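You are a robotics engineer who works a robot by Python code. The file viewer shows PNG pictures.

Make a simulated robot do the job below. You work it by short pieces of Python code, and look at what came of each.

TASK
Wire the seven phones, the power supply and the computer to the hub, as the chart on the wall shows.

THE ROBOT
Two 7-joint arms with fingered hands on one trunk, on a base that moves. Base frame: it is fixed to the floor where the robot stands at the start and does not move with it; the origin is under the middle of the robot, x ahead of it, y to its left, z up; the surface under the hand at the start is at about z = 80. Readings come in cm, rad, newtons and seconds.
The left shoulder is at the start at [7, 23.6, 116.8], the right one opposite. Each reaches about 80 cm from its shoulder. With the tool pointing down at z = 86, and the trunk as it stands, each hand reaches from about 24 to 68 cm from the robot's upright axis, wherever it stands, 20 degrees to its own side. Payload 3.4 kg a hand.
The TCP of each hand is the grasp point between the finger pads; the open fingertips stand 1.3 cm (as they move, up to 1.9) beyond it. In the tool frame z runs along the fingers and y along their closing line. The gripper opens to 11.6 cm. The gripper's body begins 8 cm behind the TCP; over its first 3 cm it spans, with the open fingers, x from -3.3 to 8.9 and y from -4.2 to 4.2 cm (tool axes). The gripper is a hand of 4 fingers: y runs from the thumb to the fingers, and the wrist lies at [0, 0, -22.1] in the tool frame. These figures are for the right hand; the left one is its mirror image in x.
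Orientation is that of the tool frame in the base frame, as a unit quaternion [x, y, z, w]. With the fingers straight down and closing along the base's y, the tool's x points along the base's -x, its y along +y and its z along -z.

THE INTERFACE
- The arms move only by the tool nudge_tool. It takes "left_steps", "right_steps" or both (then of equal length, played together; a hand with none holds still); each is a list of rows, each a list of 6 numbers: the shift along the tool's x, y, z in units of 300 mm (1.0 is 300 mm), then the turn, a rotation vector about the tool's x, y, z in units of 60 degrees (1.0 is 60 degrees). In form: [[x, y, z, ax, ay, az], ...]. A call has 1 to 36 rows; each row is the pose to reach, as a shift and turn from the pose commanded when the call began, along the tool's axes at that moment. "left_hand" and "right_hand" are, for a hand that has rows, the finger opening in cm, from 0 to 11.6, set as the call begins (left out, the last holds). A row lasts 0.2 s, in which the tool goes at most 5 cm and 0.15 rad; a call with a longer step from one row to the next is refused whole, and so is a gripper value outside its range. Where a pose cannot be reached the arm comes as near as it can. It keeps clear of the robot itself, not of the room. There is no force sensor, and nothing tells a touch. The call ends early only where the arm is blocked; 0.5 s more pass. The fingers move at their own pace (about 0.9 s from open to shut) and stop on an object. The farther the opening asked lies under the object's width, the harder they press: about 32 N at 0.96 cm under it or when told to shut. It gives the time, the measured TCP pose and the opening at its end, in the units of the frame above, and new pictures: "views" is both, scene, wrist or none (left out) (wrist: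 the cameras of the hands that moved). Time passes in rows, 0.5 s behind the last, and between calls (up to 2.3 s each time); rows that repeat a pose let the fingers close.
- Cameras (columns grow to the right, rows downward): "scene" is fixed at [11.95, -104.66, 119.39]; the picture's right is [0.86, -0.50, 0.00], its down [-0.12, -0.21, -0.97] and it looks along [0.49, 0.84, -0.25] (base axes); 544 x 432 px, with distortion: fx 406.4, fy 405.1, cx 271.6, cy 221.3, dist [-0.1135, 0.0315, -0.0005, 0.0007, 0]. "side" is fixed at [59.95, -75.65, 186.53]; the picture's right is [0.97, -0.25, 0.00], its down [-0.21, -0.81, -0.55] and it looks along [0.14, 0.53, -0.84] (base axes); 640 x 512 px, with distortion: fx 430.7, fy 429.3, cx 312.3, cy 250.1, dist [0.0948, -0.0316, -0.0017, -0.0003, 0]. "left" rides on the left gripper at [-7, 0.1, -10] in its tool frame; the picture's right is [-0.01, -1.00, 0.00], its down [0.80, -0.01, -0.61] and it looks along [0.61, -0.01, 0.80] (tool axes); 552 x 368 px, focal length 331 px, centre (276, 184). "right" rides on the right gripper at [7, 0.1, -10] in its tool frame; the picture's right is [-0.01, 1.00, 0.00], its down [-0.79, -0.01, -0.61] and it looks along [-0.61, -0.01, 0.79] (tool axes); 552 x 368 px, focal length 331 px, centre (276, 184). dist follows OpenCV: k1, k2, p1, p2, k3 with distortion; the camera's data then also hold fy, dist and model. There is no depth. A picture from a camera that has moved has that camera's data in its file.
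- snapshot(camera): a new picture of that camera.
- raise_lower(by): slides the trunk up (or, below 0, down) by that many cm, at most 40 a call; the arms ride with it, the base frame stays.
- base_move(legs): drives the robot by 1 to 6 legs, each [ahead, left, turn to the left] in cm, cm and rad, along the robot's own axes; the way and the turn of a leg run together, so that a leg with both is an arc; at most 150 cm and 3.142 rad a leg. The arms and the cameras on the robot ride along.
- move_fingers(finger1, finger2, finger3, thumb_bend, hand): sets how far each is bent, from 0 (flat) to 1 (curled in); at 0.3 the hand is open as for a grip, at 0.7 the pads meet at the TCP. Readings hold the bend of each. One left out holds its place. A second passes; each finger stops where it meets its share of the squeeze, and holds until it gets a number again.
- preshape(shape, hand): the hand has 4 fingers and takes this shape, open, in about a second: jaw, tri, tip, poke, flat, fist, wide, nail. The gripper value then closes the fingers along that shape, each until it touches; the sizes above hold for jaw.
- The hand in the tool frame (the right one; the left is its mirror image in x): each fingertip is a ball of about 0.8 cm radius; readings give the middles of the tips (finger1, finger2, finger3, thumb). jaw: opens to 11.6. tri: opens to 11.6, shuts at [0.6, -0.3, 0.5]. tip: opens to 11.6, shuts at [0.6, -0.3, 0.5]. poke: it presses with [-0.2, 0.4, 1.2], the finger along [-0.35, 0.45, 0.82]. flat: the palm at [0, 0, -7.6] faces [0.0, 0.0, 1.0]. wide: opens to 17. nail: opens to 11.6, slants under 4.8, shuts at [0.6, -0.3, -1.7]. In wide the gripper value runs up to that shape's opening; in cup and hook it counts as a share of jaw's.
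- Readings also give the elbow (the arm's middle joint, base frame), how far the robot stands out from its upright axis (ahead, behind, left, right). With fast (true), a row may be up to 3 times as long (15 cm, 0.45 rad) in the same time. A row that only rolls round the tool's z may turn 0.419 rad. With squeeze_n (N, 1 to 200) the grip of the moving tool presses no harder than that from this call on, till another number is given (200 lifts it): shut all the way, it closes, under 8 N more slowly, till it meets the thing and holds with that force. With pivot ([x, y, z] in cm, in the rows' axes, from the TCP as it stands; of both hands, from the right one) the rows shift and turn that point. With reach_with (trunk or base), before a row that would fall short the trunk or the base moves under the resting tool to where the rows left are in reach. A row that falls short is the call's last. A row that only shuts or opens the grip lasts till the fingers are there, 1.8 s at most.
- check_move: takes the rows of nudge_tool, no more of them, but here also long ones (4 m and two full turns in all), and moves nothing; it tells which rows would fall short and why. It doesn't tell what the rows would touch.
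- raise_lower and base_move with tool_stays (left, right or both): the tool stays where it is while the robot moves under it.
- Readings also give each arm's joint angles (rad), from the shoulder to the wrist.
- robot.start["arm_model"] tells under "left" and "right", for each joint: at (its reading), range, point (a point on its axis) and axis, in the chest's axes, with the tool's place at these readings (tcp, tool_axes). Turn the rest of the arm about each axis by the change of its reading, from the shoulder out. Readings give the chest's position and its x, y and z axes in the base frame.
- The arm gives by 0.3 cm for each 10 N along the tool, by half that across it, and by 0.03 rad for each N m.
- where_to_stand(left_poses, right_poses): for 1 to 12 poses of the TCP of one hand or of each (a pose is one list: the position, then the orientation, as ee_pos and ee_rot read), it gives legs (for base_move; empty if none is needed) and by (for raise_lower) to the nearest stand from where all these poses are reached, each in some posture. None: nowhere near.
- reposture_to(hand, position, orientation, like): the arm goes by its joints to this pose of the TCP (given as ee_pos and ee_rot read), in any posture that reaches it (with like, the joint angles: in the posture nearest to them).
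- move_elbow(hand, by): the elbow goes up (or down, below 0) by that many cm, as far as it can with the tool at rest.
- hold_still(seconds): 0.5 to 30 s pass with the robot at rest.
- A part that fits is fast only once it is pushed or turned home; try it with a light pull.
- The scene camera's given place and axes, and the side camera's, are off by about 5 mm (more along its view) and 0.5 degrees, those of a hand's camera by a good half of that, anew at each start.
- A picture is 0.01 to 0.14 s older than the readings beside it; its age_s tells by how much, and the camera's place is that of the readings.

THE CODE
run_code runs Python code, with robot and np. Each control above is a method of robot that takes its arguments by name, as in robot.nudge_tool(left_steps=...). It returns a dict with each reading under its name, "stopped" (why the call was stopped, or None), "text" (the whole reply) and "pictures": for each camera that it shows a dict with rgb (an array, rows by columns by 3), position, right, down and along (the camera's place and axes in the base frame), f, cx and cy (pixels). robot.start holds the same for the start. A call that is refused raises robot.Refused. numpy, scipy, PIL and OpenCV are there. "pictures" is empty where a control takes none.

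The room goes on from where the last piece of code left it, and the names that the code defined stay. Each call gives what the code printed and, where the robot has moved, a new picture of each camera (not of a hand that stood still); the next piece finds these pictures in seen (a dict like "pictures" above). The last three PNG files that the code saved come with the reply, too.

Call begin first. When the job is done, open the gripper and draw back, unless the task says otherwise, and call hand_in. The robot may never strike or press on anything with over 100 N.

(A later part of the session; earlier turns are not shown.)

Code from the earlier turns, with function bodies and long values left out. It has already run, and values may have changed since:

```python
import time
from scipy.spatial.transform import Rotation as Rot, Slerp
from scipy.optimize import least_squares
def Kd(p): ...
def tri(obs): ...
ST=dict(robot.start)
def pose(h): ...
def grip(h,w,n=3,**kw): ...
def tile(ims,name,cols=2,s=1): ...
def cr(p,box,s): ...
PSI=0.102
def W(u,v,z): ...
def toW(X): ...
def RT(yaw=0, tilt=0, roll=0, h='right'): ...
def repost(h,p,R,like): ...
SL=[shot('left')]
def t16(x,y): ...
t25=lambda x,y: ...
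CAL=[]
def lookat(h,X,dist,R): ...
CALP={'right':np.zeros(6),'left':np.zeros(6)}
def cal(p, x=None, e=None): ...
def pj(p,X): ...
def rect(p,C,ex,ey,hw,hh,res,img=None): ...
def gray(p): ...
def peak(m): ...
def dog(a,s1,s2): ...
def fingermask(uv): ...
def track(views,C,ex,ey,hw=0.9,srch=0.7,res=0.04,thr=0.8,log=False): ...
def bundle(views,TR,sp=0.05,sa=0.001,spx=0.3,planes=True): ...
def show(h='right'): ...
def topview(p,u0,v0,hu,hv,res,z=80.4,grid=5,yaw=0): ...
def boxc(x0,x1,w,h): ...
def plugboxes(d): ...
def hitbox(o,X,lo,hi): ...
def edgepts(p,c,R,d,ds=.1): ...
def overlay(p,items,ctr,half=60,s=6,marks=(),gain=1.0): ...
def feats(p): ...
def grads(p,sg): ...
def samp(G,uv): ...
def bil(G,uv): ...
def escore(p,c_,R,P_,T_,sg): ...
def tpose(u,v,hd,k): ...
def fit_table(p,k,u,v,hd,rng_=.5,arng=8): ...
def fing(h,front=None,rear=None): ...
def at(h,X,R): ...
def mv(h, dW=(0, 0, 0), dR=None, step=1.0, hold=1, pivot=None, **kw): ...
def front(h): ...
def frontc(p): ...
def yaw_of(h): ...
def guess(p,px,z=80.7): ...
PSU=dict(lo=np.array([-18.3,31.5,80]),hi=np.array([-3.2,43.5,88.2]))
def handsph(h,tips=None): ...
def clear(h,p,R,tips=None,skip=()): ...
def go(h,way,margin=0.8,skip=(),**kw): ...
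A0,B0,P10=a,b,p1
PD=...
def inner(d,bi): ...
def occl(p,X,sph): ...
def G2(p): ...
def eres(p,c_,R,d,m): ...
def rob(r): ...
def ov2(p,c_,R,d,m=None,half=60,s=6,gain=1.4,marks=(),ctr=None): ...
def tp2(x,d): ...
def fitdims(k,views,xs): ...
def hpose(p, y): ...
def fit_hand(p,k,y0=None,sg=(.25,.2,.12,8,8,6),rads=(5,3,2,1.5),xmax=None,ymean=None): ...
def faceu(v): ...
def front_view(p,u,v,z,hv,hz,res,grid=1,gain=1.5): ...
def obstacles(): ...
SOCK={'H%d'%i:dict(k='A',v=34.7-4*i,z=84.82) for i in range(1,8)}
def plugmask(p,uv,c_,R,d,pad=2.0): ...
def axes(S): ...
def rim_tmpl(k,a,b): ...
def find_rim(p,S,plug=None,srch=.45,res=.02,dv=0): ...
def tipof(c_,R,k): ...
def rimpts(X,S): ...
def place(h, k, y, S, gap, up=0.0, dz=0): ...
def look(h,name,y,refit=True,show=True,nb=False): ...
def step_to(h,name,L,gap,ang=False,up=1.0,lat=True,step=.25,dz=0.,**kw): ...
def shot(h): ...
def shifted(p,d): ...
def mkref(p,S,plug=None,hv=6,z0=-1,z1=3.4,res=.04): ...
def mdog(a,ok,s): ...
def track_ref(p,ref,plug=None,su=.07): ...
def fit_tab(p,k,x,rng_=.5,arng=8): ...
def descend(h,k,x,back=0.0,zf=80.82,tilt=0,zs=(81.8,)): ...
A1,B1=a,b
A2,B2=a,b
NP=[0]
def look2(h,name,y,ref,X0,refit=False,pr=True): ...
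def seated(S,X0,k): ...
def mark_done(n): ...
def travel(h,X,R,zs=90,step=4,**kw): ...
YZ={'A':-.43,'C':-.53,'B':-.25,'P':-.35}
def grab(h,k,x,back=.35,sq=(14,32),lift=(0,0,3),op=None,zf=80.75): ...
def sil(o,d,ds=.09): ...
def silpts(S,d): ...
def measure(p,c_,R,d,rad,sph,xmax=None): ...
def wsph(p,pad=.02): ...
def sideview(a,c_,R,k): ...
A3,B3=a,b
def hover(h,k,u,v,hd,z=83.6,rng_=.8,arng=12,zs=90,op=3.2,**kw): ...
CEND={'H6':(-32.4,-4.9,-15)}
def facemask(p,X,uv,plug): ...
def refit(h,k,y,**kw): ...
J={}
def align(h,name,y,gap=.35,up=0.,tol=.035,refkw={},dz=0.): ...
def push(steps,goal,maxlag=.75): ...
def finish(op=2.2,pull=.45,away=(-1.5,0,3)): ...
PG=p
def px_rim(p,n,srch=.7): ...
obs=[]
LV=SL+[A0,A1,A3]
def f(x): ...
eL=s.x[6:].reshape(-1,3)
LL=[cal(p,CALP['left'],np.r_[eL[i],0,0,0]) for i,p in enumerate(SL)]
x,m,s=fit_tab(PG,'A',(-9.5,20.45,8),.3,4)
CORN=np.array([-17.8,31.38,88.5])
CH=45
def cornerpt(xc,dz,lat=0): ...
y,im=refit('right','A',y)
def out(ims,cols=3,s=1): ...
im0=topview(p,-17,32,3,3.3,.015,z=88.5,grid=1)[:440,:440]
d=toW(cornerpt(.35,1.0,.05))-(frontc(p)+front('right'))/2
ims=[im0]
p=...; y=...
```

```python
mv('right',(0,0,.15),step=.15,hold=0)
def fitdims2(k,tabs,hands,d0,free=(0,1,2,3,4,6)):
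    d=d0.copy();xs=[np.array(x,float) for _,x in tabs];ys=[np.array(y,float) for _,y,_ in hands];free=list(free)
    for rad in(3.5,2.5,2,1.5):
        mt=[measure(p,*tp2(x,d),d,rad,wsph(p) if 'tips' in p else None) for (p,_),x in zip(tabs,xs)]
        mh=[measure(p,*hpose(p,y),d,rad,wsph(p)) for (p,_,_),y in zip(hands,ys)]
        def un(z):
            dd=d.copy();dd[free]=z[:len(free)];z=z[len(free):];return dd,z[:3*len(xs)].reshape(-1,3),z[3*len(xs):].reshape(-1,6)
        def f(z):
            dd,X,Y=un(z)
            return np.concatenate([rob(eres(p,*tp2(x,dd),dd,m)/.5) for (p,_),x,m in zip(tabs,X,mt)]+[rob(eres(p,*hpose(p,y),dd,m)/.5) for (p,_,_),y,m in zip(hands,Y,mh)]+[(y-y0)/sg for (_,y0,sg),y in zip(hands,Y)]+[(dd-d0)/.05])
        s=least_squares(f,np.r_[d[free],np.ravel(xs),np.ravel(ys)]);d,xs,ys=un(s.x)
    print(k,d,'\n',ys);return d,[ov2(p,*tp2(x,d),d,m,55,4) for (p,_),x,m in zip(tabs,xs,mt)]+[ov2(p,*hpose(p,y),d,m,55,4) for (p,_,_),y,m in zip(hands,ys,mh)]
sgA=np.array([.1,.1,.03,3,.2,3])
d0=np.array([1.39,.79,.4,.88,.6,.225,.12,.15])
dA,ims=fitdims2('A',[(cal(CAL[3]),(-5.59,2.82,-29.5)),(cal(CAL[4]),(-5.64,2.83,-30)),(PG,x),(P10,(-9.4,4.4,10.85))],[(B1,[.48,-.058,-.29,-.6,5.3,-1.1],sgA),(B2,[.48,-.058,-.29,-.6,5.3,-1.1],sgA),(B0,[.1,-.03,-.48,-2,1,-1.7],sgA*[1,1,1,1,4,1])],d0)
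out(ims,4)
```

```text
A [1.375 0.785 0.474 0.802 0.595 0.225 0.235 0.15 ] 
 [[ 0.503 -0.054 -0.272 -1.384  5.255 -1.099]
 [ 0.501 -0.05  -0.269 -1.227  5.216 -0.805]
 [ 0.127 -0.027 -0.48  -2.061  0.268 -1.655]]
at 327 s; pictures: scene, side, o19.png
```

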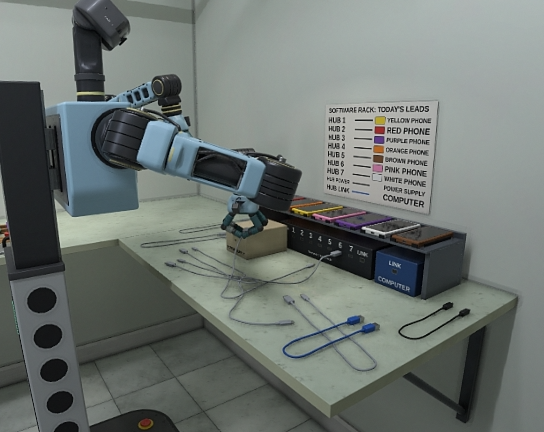

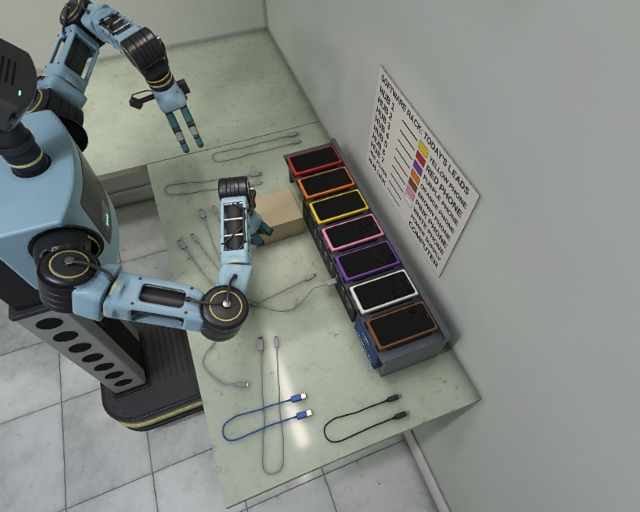

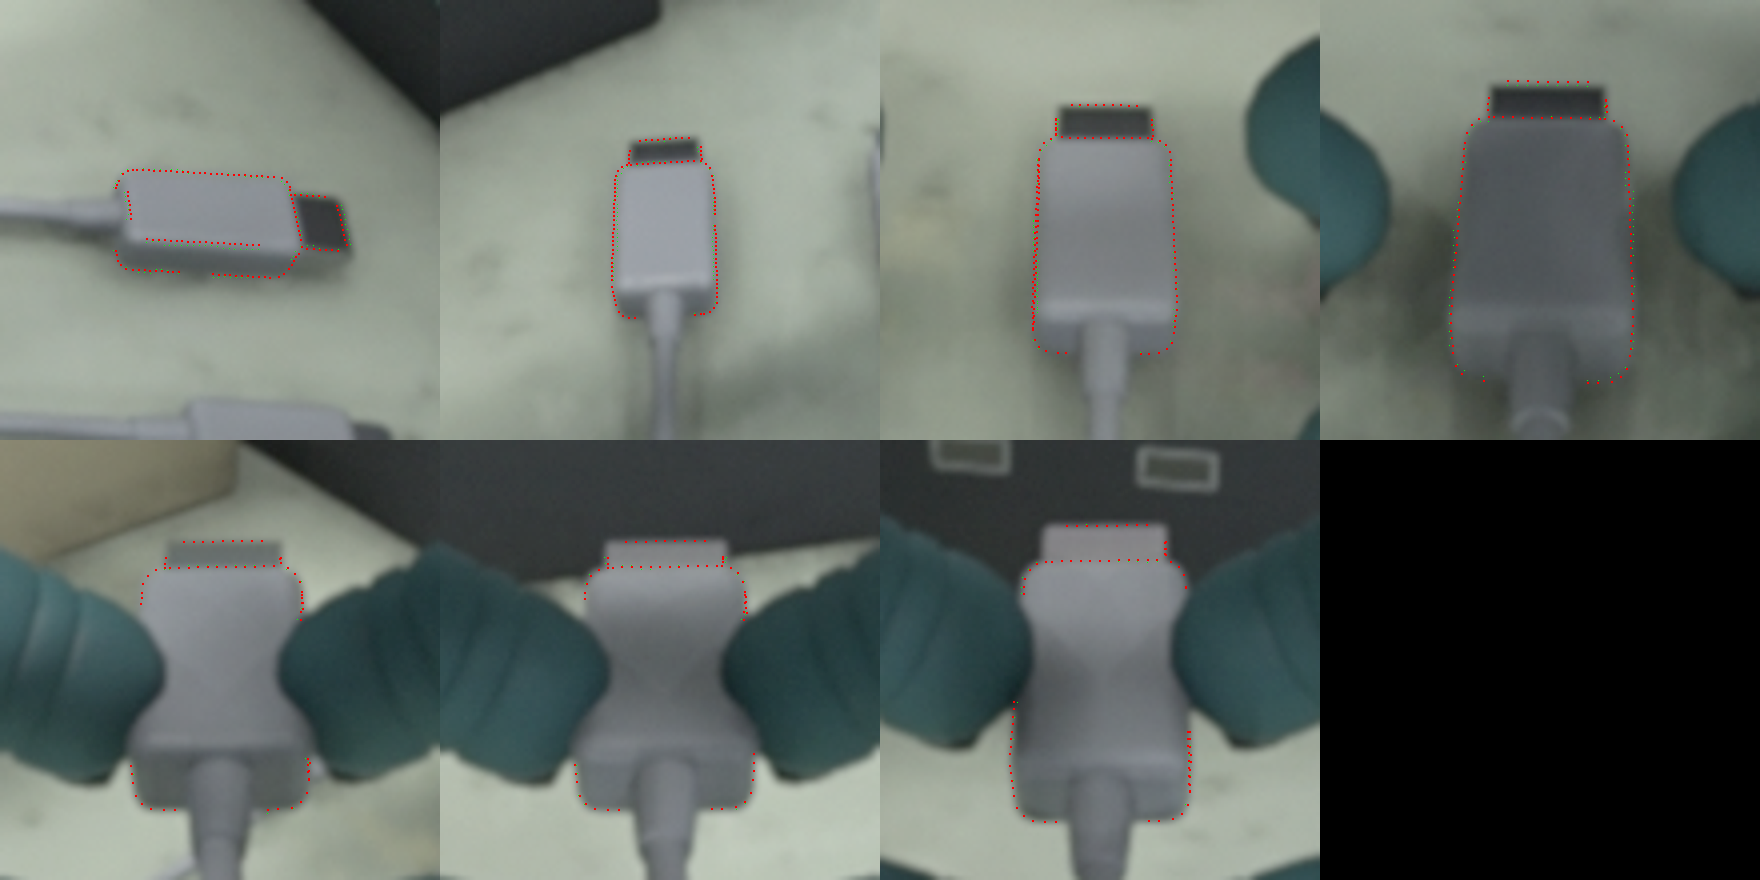

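```python
PD['A']=dA.copy();TH={'A':.41,'C':.31,'B':.6,'P':.5}
def tp2(x,d):
    k=[kk for kk in PD if abs(PD[kk][1]-d[1])+abs(PD[kk][5]-d[5])<.07];hh=TH[k[0]] if k else d[2]
    return W(x[0],x[1],80.02+hh),Rot.from_euler('z',PSI+np.radians(x[2]))
_fit_hand=fit_hand
def goodness(p,y,k):
    d=PD[k];c_,R=hpose(p,y);m=measure(p,c_,R,d,1.25,wsph(p));S,uv,n,w=m
    if not len(S): return 0
    r=eres(p,c_,R,d,m)/w;cross=np.abs(n[:,1])>.7
    return np.sum(w*np.exp(-.5*(r/.6)**2)*np.where(cross,2,1)*np.where(S[:,0]==1,1.5,1))
def fit_hand(p,k,y0=None,sg=(.25,.2,.15,8,8,6),rads=(3,2,1.5),xmax=None,ymean=None,wide=True):
    y0=np.array(y0,float)
    if not wide or xmax is not None: return _fit_hand(p,k,y0,sg,rads,xmax,ymean)
    c=[]
    for dp in(-8,-4,0,4,8):
        for dz in(-.2,0,.2):
            y1=y0+[0,0,dz,0,dp,0];r=_fit_hand(p,k,y1,sg,(3.5,2),None,y0);c.append((goodness(p,r[0],k),r[0]))
    g,y1=max(c,key=lambda t:t[0]);return _fit_hand(p,k,y1,sg,(2,1.5),None,y0)
t0=time.time()
y,im=refit('right','A',[.55,-.04,-.15,-2,5,-1.5]);print(time.time()-t0,ST['right_fingertips'],front('right')-CORN)
out([im],1,1.5)
```

```text
fit [ 0.7  -0.04 -0.12 -3.36  1.63 -1.79] rms 0.4 80
3.4003570079803467 [[1.89, 0.83, -1.74], [-1.86, 1.41, -1.89], [-1.95, -1.44, -1.9], [1.95, -0.54, -1.71]] [0.049 0.41  0.264]
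at 327 s; pictures: o20.png
```

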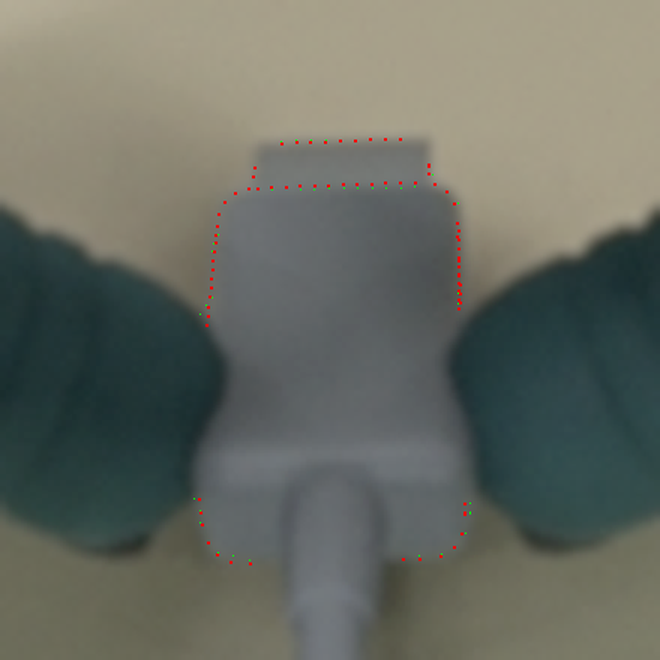

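```python
mv('right',(-.5,-.5,2),step=.7)
for sq in(10,16): grip('right',0,3,squeeze_n=sq)
go('right',[at('right',W(-20,24,91),RT(30,3)),at('right',W(-14,9,88.5),RT(0,3))],step=2.5,hold=1,quiet=True)
y,im=refit('right','A',y+[0,0,-.15,0,0,0]);print(ST['right_fingertips'])
ims=align('right','H7',y,up=1.5)
print(ST['right_fingertips'],clear('right',*pose('right'),skip=('phones',)))
out([im]+ims)
```

```text
fit [ 0.59 -0.04 -0.03 -1.39  0.02 -1.34] rms 0.45 75
[[1.95, 0.68, -1.85], [-1.88, 1.31, -1.92], [-1.97, -1.31, -1.77], [1.93, -0.4, -1.85]]
H7 tip-socket [-1.781  0.161 -0.176] ang [-0.1 -1.3 -0.3] rim [0.89 1.  ] [0.016 0.018] y [ 0.59 -0.04 -0.03 -1.39  0.02 -1.34]
H7 off [-0.89  0.03  0.18] ang [ 0.2 -1.6  0.2] trk 0.98 [0.04 0.04 0.13] y 
H7 off [-0.14  0.01 -0.01] ang [ 0.2 -1.5  0.2] trk 0.97 [ 0.09 -0.12  0.03] y 
H7 off [-0.4  -0.05  0.05] ang [ 0.2 -1.6  0.3] trk 0.97 [ 0.05 -0.12  0.03] y 
H7 off [-0.45 -0.01 -0.01] ang [ 0.2 -1.5  0.3] trk 0.95 [-0.   -0.01  0.11] y 
[[1.95, 0.68, -1.85], [-1.88, 1.31, -1.92], [-1.97, -1.31, -1.77], [1.93, -0.4, -1.85]] (np.float64(-0.07), 'plug_H6')
at 338 s; pictures: scene, right, side, o21.png
```

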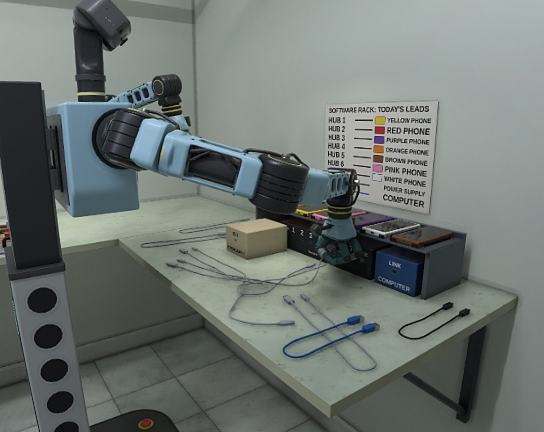

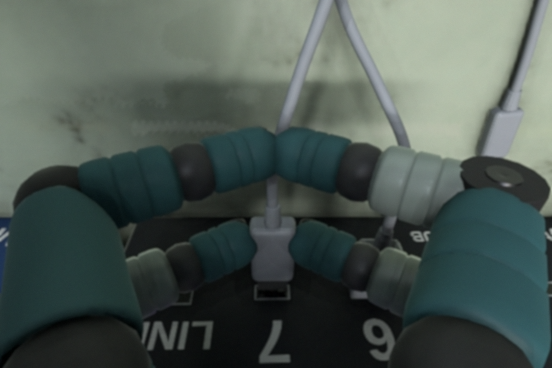

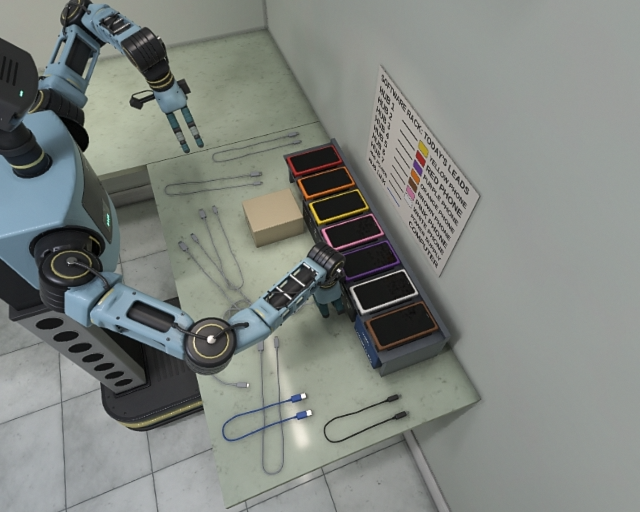

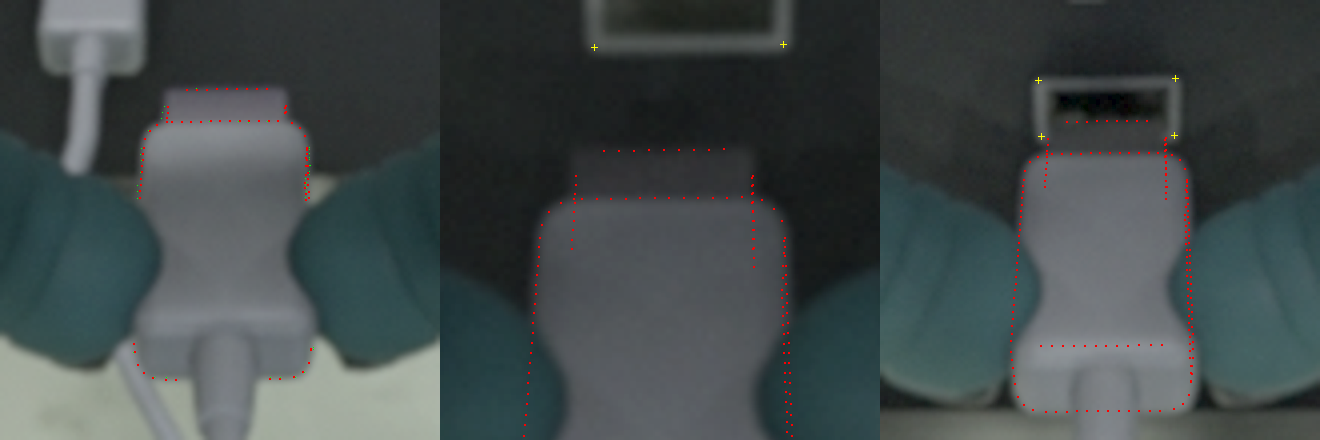

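```python
def retrim(y=None,gap=.3,tol=.035,dz=0.):
    if y is not None: J['y']=np.array(y,float)
    h,name,y,ref,X0=[J[k] for k in('h','name','y','ref','X0')];J['pushing']=False
    for i in range(5):
        L=look2(h,name,y,ref,X0)
        if np.abs(L['off'][1:]-[0,dz]).max()<tol and abs(L['off'][0]+gap)<.15: break
        step_to(h,name,L,gap,dz=dz)
    J['L']=L;return [L['im']]
ims=retrim([.69,-.04,-.11,-1.4,.3,-1.3])
ims+=push([.35,.3,.3,.25,.25,.2],.88)
out(ims,4)
```

```text
H7 off [-0.32  0.   -0.1 ] ang [ 0.2 -1.2  0.4] trk 0.95 [ 0.02 -0.    0.1 ] y 
H7 off [-0.23 -0.01 -0.06] ang [ 0.1 -1.3  0.3] trk 0.97 [ 0.07 -0.06 -0.03] y 
H7 off [-0.2   0.01 -0.03] ang [ 0.1 -1.3  0.3] trk 0.97 [ 0.1  -0.07 -0.03] y 
H7 off [-0.    0.11  0.08] ang [ 0.3 -1.2  0.3] trk 0.97 [ 0.02 -0.02  0.11] y 
H7 off [0.22 0.06 0.08] ang [ 0.2 -1.3  0.4] trk 0.98 [-0.02 -0.   -0.08] y 
H7 off [ 0.35 -0.01  0.1 ] ang [ 0.2 -1.2  0.2] trk 0.98 [-0.02 -0.05  0.1 ] y 
H7 off [ 0.62 -0.03  0.08] ang [ 0.2 -1.4  0.4] trk 0.98 [0.03 0.01 0.  ] y 
H7 off [ 0.86 -0.04  0.09] ang [ 0.2 -1.4  0.4] trk 0.97 [0.04 0.03 0.1 ] y 
H7 off [1.03 0.01 0.02] ang [ 0.1 -1.5  0.3] trk 0.98 [0.06 0.06 0.04] y 
 lag 0.42 [[1.95, 0.68, -1.85], [-1.88, 1.31, -1.92], [-1.84, -1.3, -1.88], [1.93, -0.4, -1.85]]
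at 344 s; pictures: scene, right, side, o22.png
```

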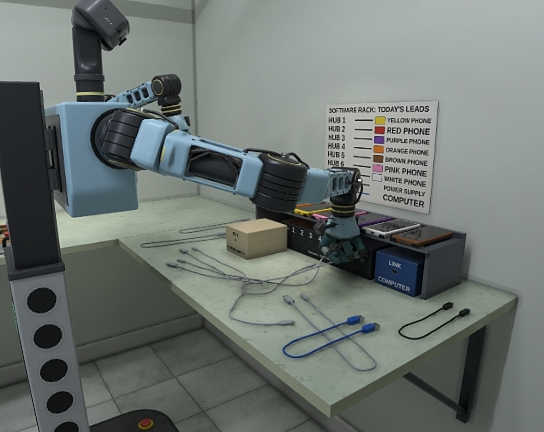

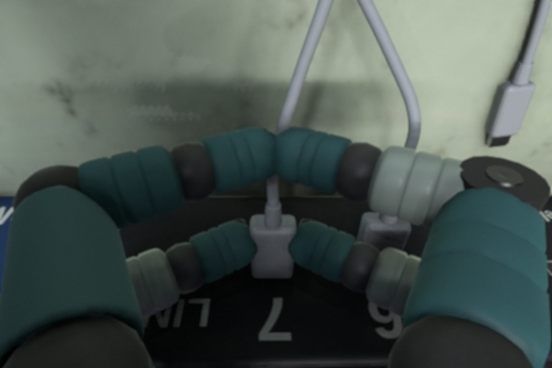

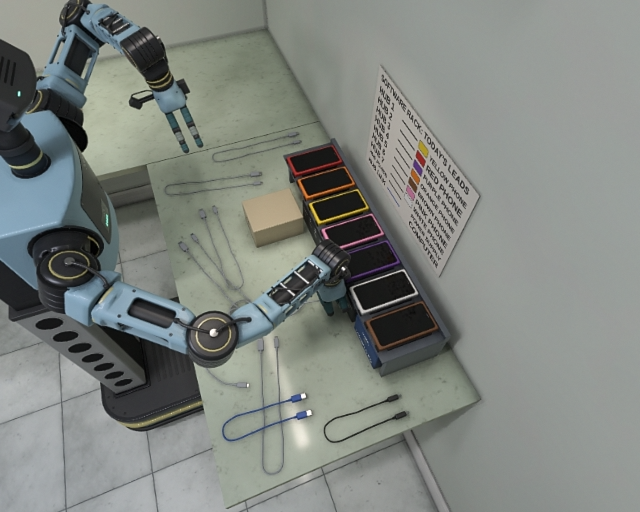

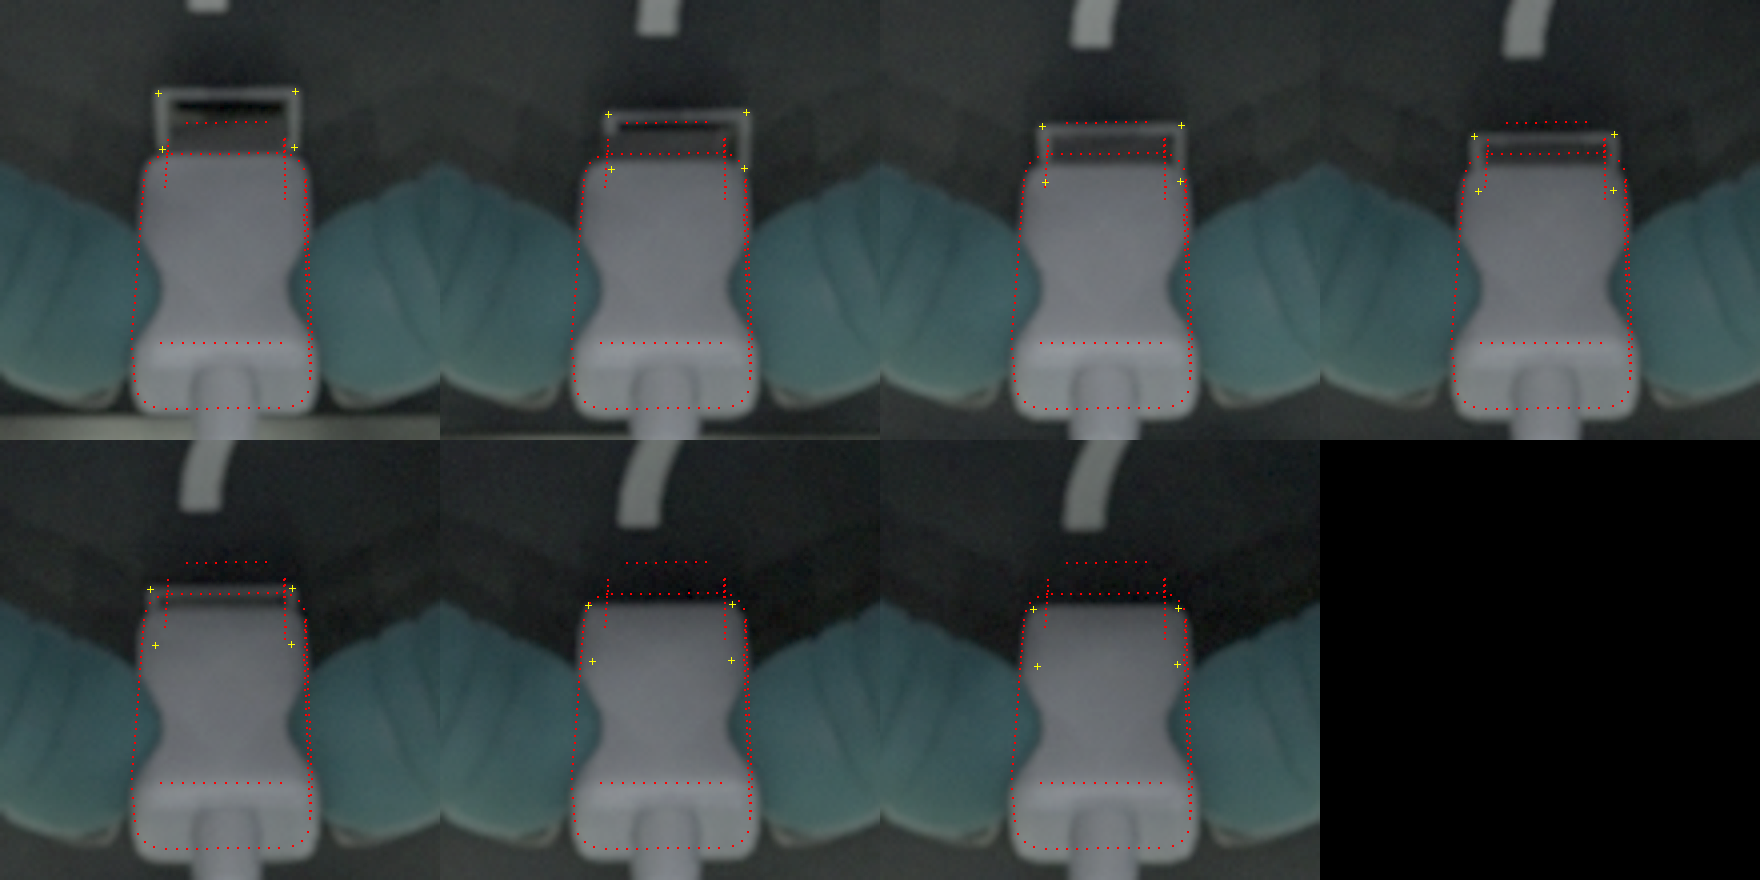

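```python
ims=finish(op=2.1)
CEND['H7']=(-6.5,16.7,8)
p=shot('right');ims.append(p['rgb'][40:300,130:420])
travel('right',W(-22,-15.3,86),RT(0,0));grip('right',6,3);PB=[shot('right')]
go('right',at('right',W(-21,-17,86.5),RT(50,5)),hold=2,quiet=True);PB.append(shot('right'))
go('right',at('right',W(-21,-16,86),RT(85,15)),hold=2,quiet=True);PB.append(shot('right'))
out(ims);out([cr(p,(156,84,396,284),2.6) for p in PB])
```

```text
at 358 s; pictures: scene, right, side, o23.png, o24.png
```

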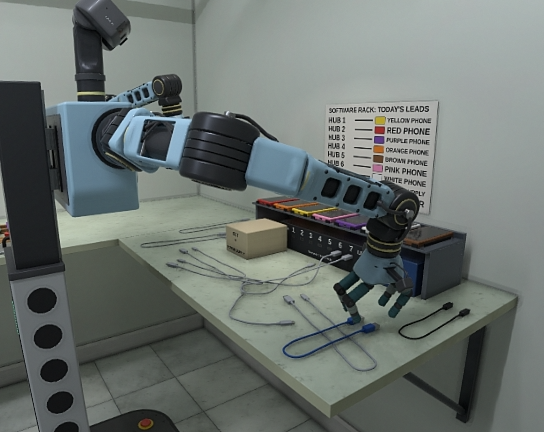

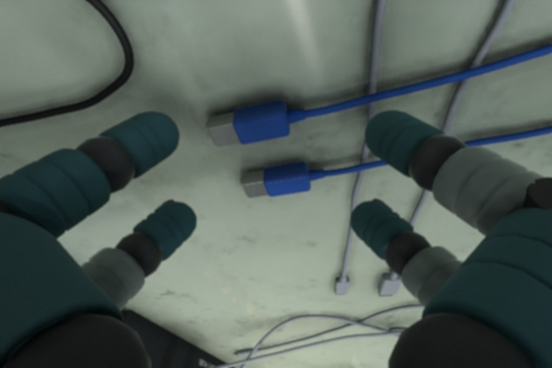

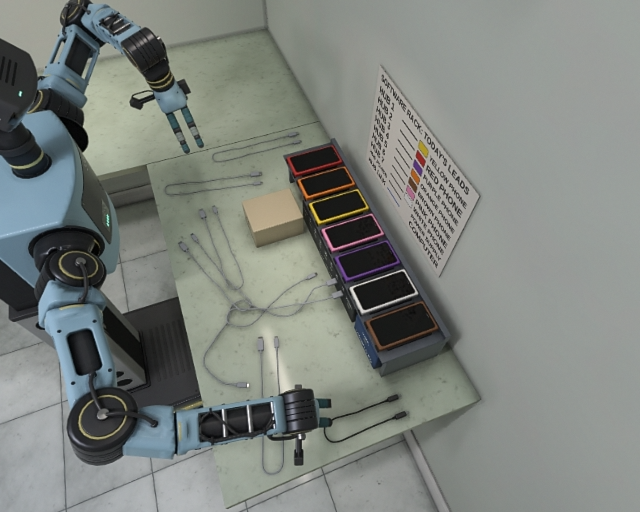

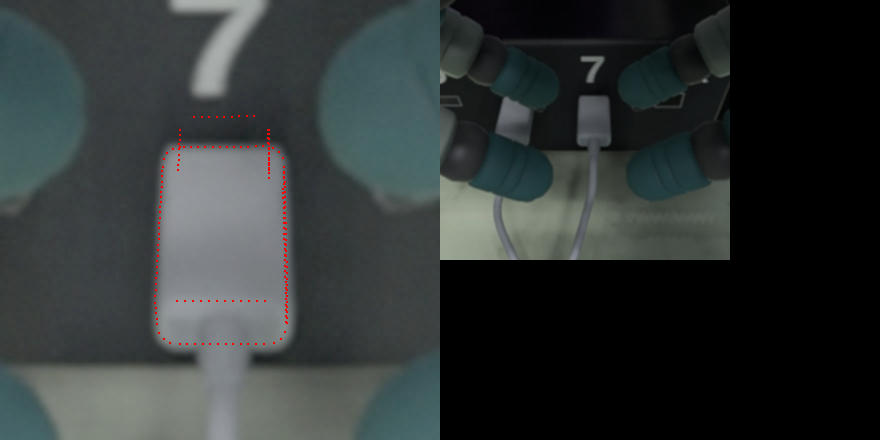

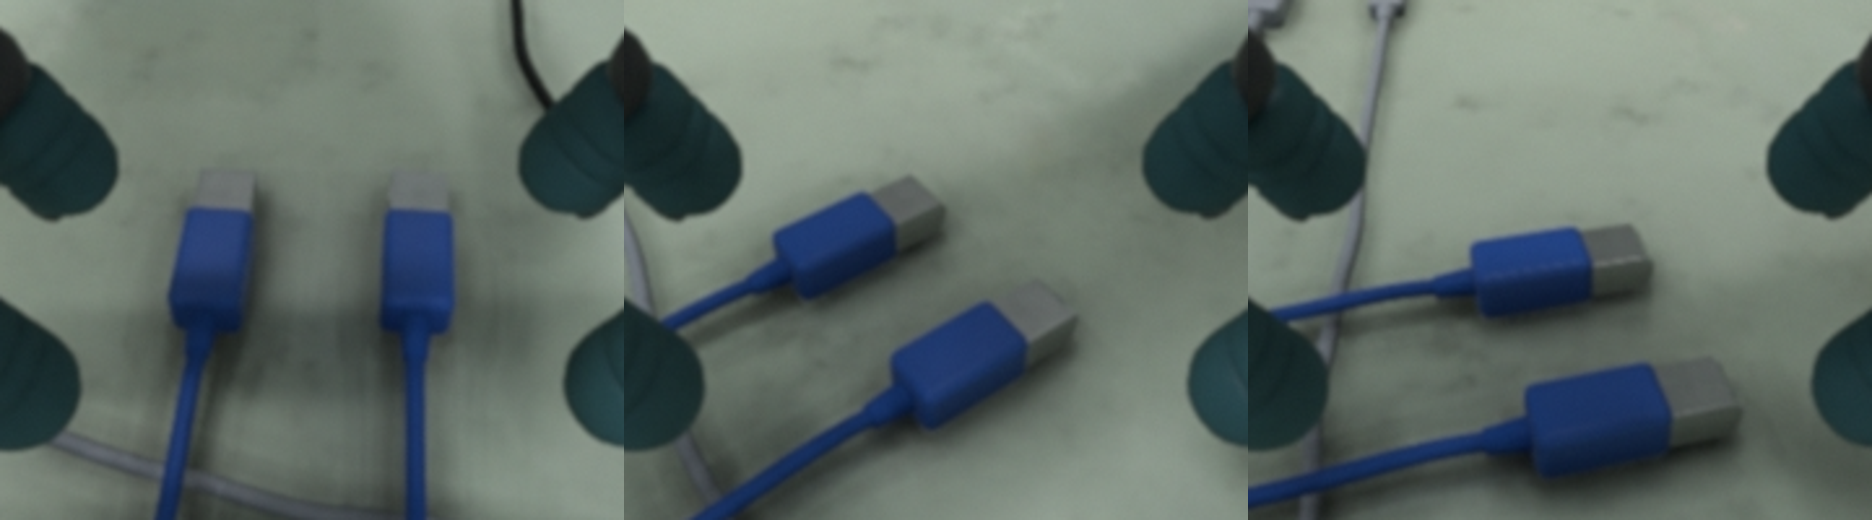

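```python
PD['B']=np.array([1.17,.7,.55,1.35,.585,.41,.18,.12]);TH['B']=.55
def tp2(x,d):
    k=min(PD,key=lambda kk:abs(PD[kk][1]-d[1])+2*abs(PD[kk][5]-d[5])+abs(PD[kk][4]-d[4]));hh=d[2] if (k in FREEH) else TH[k]
    return W(x[0],x[1],80.02+hh),Rot.from_euler('z',PSI+np.radians(x[2]))
FREEH=['B','P']
tabs=[]
for p in PB:
    for v in(-13.4,-17.4):
        x,m,s=fit_tab(p,'B',(-20.9,v,0),.6,4);print(x,s);tabs.append((p,x))
dB,ims=fitdims2('B',tabs,[],PD['B'],free=(0,1,2,3,4,5,6))
out(ims,3)
```

```text
[-20.656 -13.435  -3.077] 0.8290114012735114
[-20.721 -17.446  -5.652] 0.5575469483004111
[-20.649 -13.239  -5.536] 0.38302725624216893
[-20.704 -17.249  -5.136] 0.5282224785564347
[-20.66  -13.143  -5.792] 0.5532279481456511
[-20.719 -17.213  -5.785] 0.552415761668125
B [1.171 0.668 0.596 1.229 0.627 0.404 0.216 0.12 ] 
 []
at 358 s; pictures: o25.png
```

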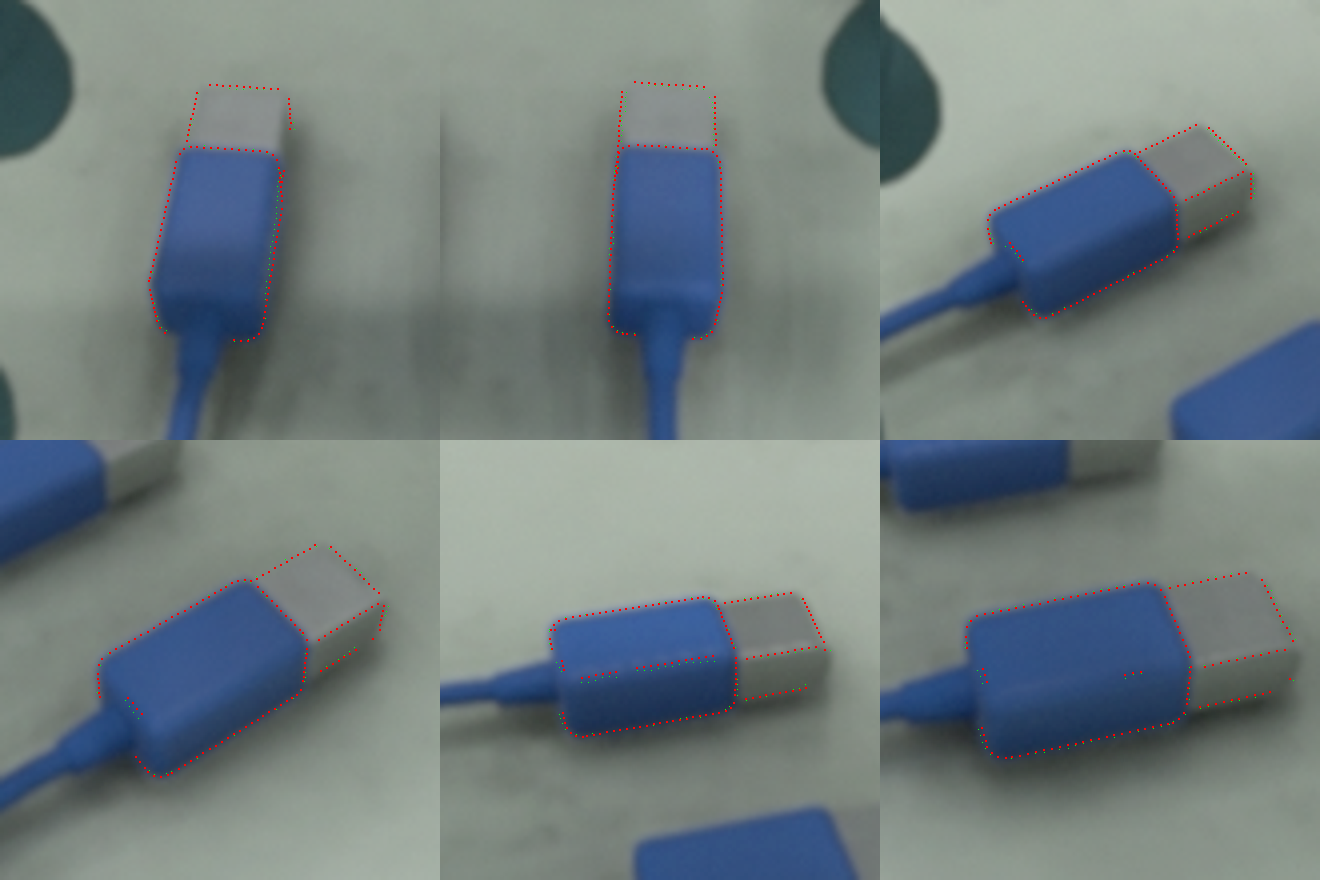

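```python
PD['B']=np.array([1.17,.68,.59,1.25,.6,.405,.21,.12]);TH['B']=.57;FREEH=['P']
def grab(h,k,x,back=.35,sq=(10,16),lift=(0,0,3),op=None,zf=80.55,tilt=0,yz=None):
    grip(h,op or 2*PD[k][1]+.9,3)
    x=descend(h,k,x,back=back,zf=zf,tilt=tilt,zs=(82.6,81.7) if np.hypot(*(front(h)[:2]-x[:2]))>1.2 else (81.8,))
    grip(h,0,6,squeeze_n=5);p=shot(h)
    y,m,sd,rms=fit_hand(p,k,[back+.05,0,YZ[k] if yz is None else yz,0,tilt+1,0],sg=(.25,.2,.08,8,6,6));print(' closed',y.round(2),round(rms,2),round(frontc(p)[2],2),round(front(h)[2],2),ST[h+'_fingertips']);ims=[ov2(p,*hpose(p,y),PD[k],m,55,4)]
    mv(h,lift,step=.8)
    for s_ in sq: grip(h,0,3,squeeze_n=s_)
    p=shot(h);y,m,sd,rms=fit_hand(p,k,y,sg=(.15,.2,.12,8,6,6));print(' held',y.round(2),round(rms,2),ST[h+'_fingertips']);ims.append(ov2(p,*hpose(p,y),PD[k],m,55,4))
    return y,ims
go('right',at('right',W(-22,-14,87),RT(-5,0)),quiet=True)
x,p,im=hover('right','B',-20.65,-13.3,-5,rng_=.4,arng=4)
y,ims=grab('right','B',x,back=.5,zf=80.95,tilt=4,yz=-.4,sq=(12,22))
out([im]+ims)
```

```text
hover [-20.72 -13.44  -4.93] 0.4 153
 plug [-20.71 -13.46  -4.83] 0.38 153 move [ 0.29 -0.24 -1.93] 4.1
 plug [-20.84 -13.32  -5.11] 0.61 148 move [-0.35 -0.03 -0.59] 0.3
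 closed [ 0.41 -0.05 -0.45  0.35  6.66  0.1 ] 0.37 81.18 81.15 [[1.91, 1.23, -2.04], [-1.92, 1.27, -1.77], [-1.88, -1.27, -1.82], [1.89, -1.37, -1.89]]
 held [ 0.33 -0.03 -0.48 -2.73  7.05 -3.83] 0.44 [[1.91, 0.5, -1.87], [-1.91, 0.43, -1.65], [-1.94, -0.52, -1.74], [1.88, -0.46, -1.93]]
at 376 s; pictures: scene, right, side, o26.png
```

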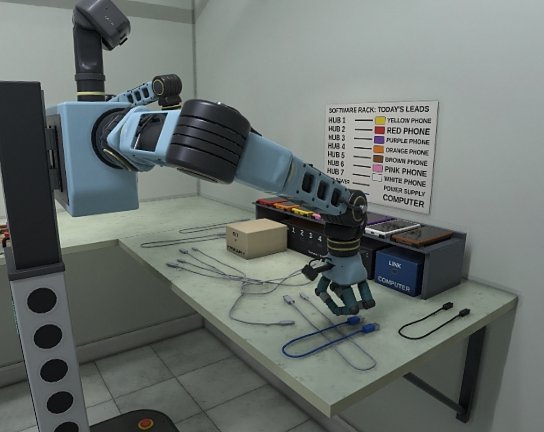

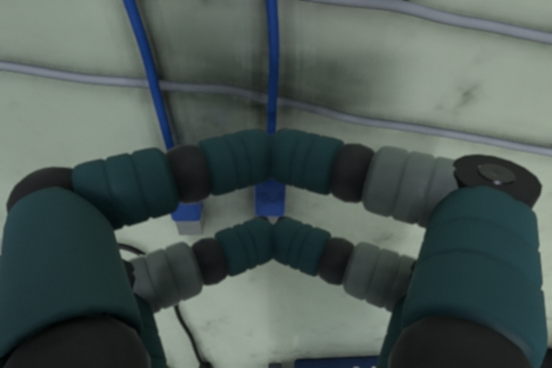

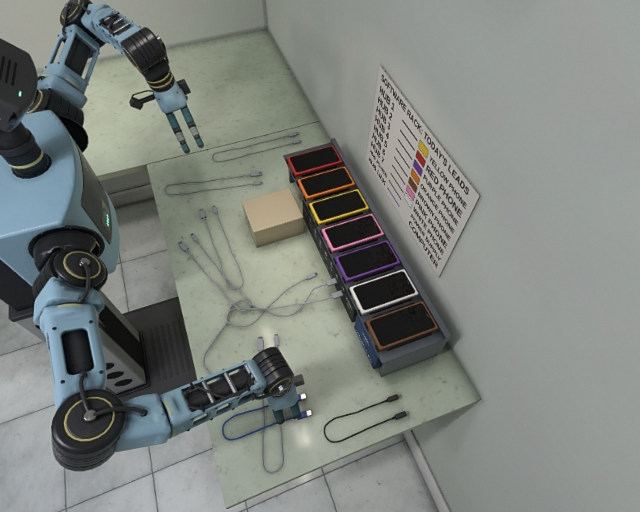

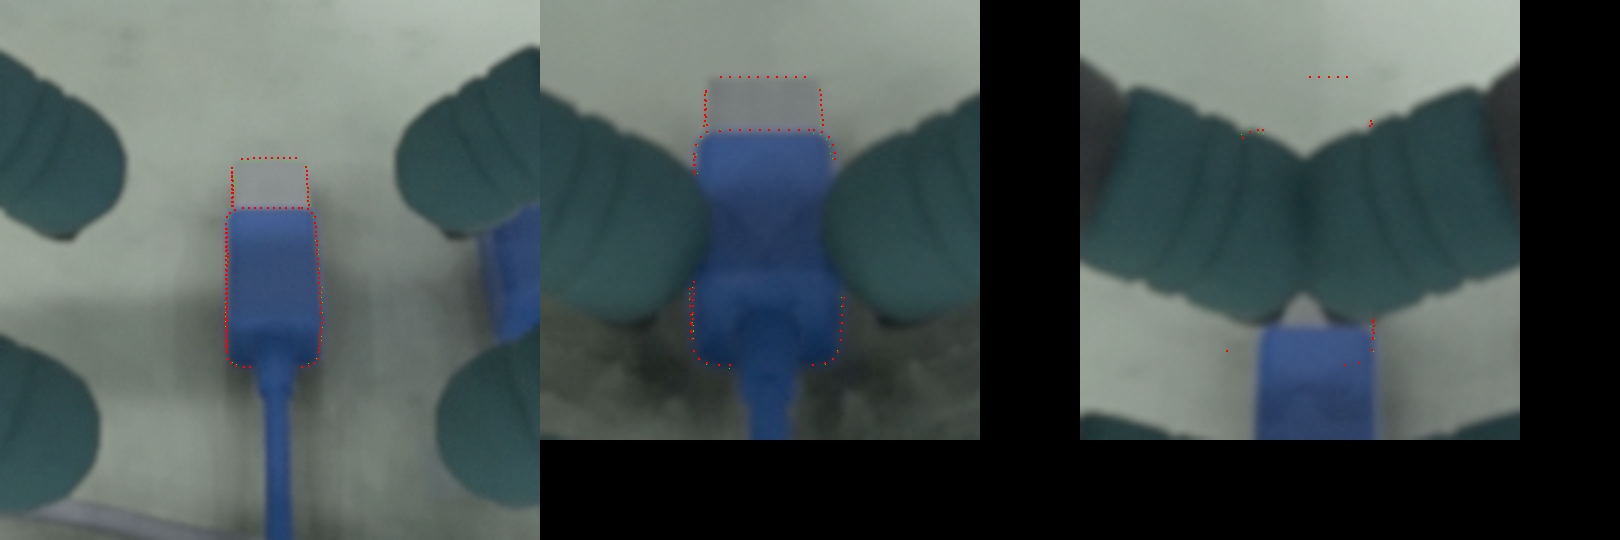

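```python
def setdown(h,X,R,op=3.0,up=2.8):
    go(h,at(h,X,R),step=1.5,hold=1,quiet=True,skip=('table',));grip(h,op,4,squeeze_n=32);mv(h,(0,0,up),step=1.5,hold=0)
grip('right',3.2,3,squeeze_n=32)
p=shot('right');x,m,s=fit_tab(p,'B',(-20.75,-13.4,-5),.6,8);print(x,s)
y,ims=grab('right','B',x,back=0,zf=80.75,tilt=-7,yz=-.25,sq=(12,),lift=(0,0,1))
setdown('right',W(-15,-11,80.9),RT(0,-7))
go('right',at('right',W(-15.5,-11,83.5),RT(0,0)),hold=1,quiet=True)
p=shot('right');x,m,s=fit_tab(p,'B',(-15,-11,0),1,12);print(x,s)
out(ims+[ov2(p,*tp2(x,PD['B']),PD['B'],m,90,2.44)])
```

```text
[-20.676 -13.376  -6.68 ] 0.4990170482348407
 plug [-20.67 -13.38  -6.92] 0.51 154 move [ 0.76 -0.25 -2.27] 11.4
 plug [-20.79 -13.39  -6.67] 0.44 113 move [-0.04  0.11 -0.97] 0.3
 closed [ 0.11 -0.02 -0.11  2.77 -3.52 -0.05] 0.54 80.92 80.86 [[1.98, 0.68, -1.83], [-1.96, 1.21, -1.83], [-1.88, -1.27, -1.83], [1.88, -0.62, -1.8]]
 held [ 0.03 -0.03 -0.04  1.57 -3.61 -0.22] 0.44 [[1.92, 0.64, -1.81], [-1.86, 1.17, -1.86], [-1.92, -1.2, -1.82], [1.89, -0.54, -1.87]]
[-14.976 -11.11   -3.385] 0.40608200893473917
at 389 s; pictures: scene, right, side, o27.png
```

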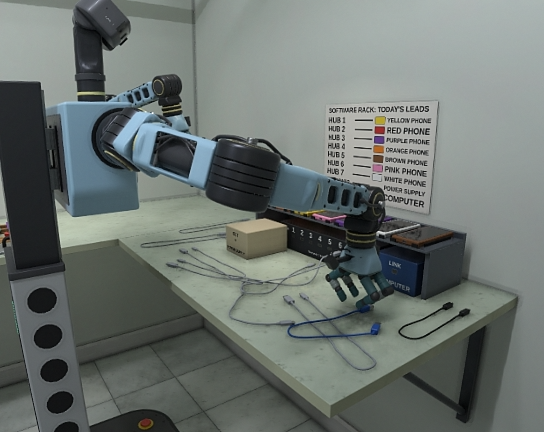

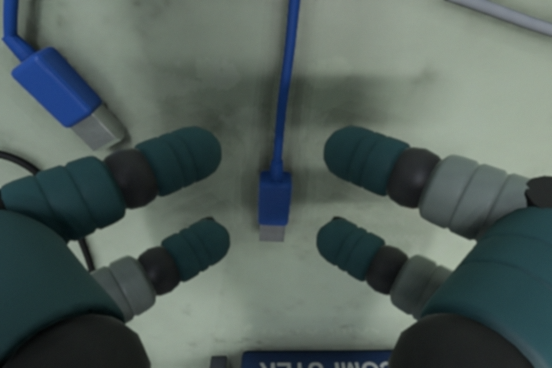

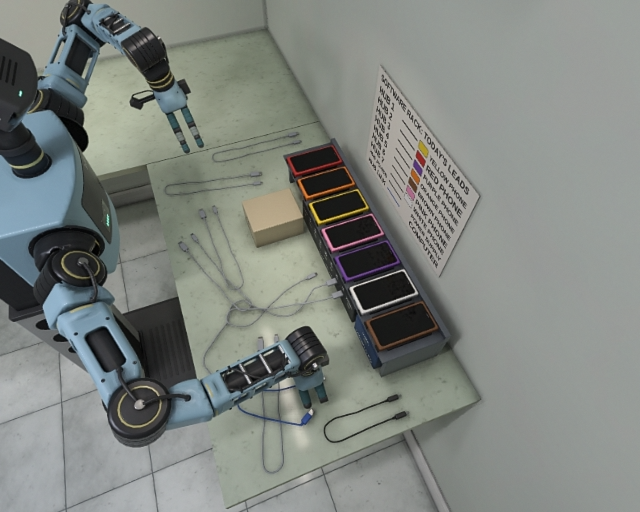

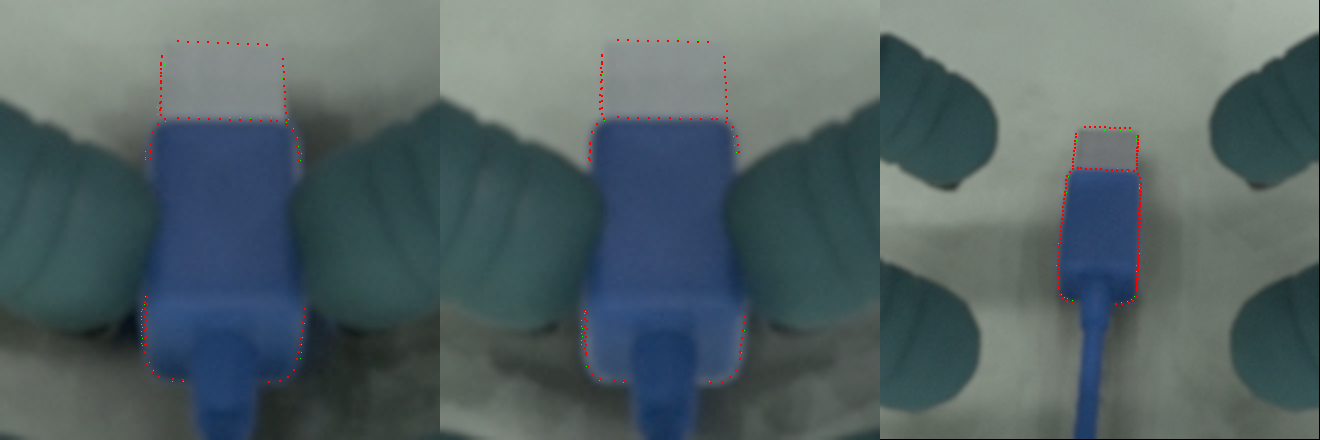

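```python
y,ims=grab('right','B',x,back=.55,zf=80.88,tilt=3,yz=-.35,sq=(12,22))
out(ims)
```

```text
plug [-14.98 -11.11  -3.63] 0.41 153 move [-0.07  0.05 -1.68] 4.7
 plug [-15.05 -11.    -3.84] 0.54 128 move [-0.03  0.02 -0.93] 0.3
 closed [ 0.45 -0.07 -0.35 -0.11  5.14 -1.07] 0.44 80.94 80.95 [[1.91, 0.7, -1.67], [-1.97, 1.25, -1.84], [-1.91, -1.27, -1.73], [1.93, -0.58, -1.65]]
 held [ 0.5  -0.06 -0.35  0.53  6.01 -0.6 ] 0.42 [[1.87, 0.54, -1.74], [-1.87, 1.22, -1.82], [-1.9, -1.21, -1.79], [2.04, -0.48, -1.83]]
at 400 s; pictures: scene, right, side, o28.png
```

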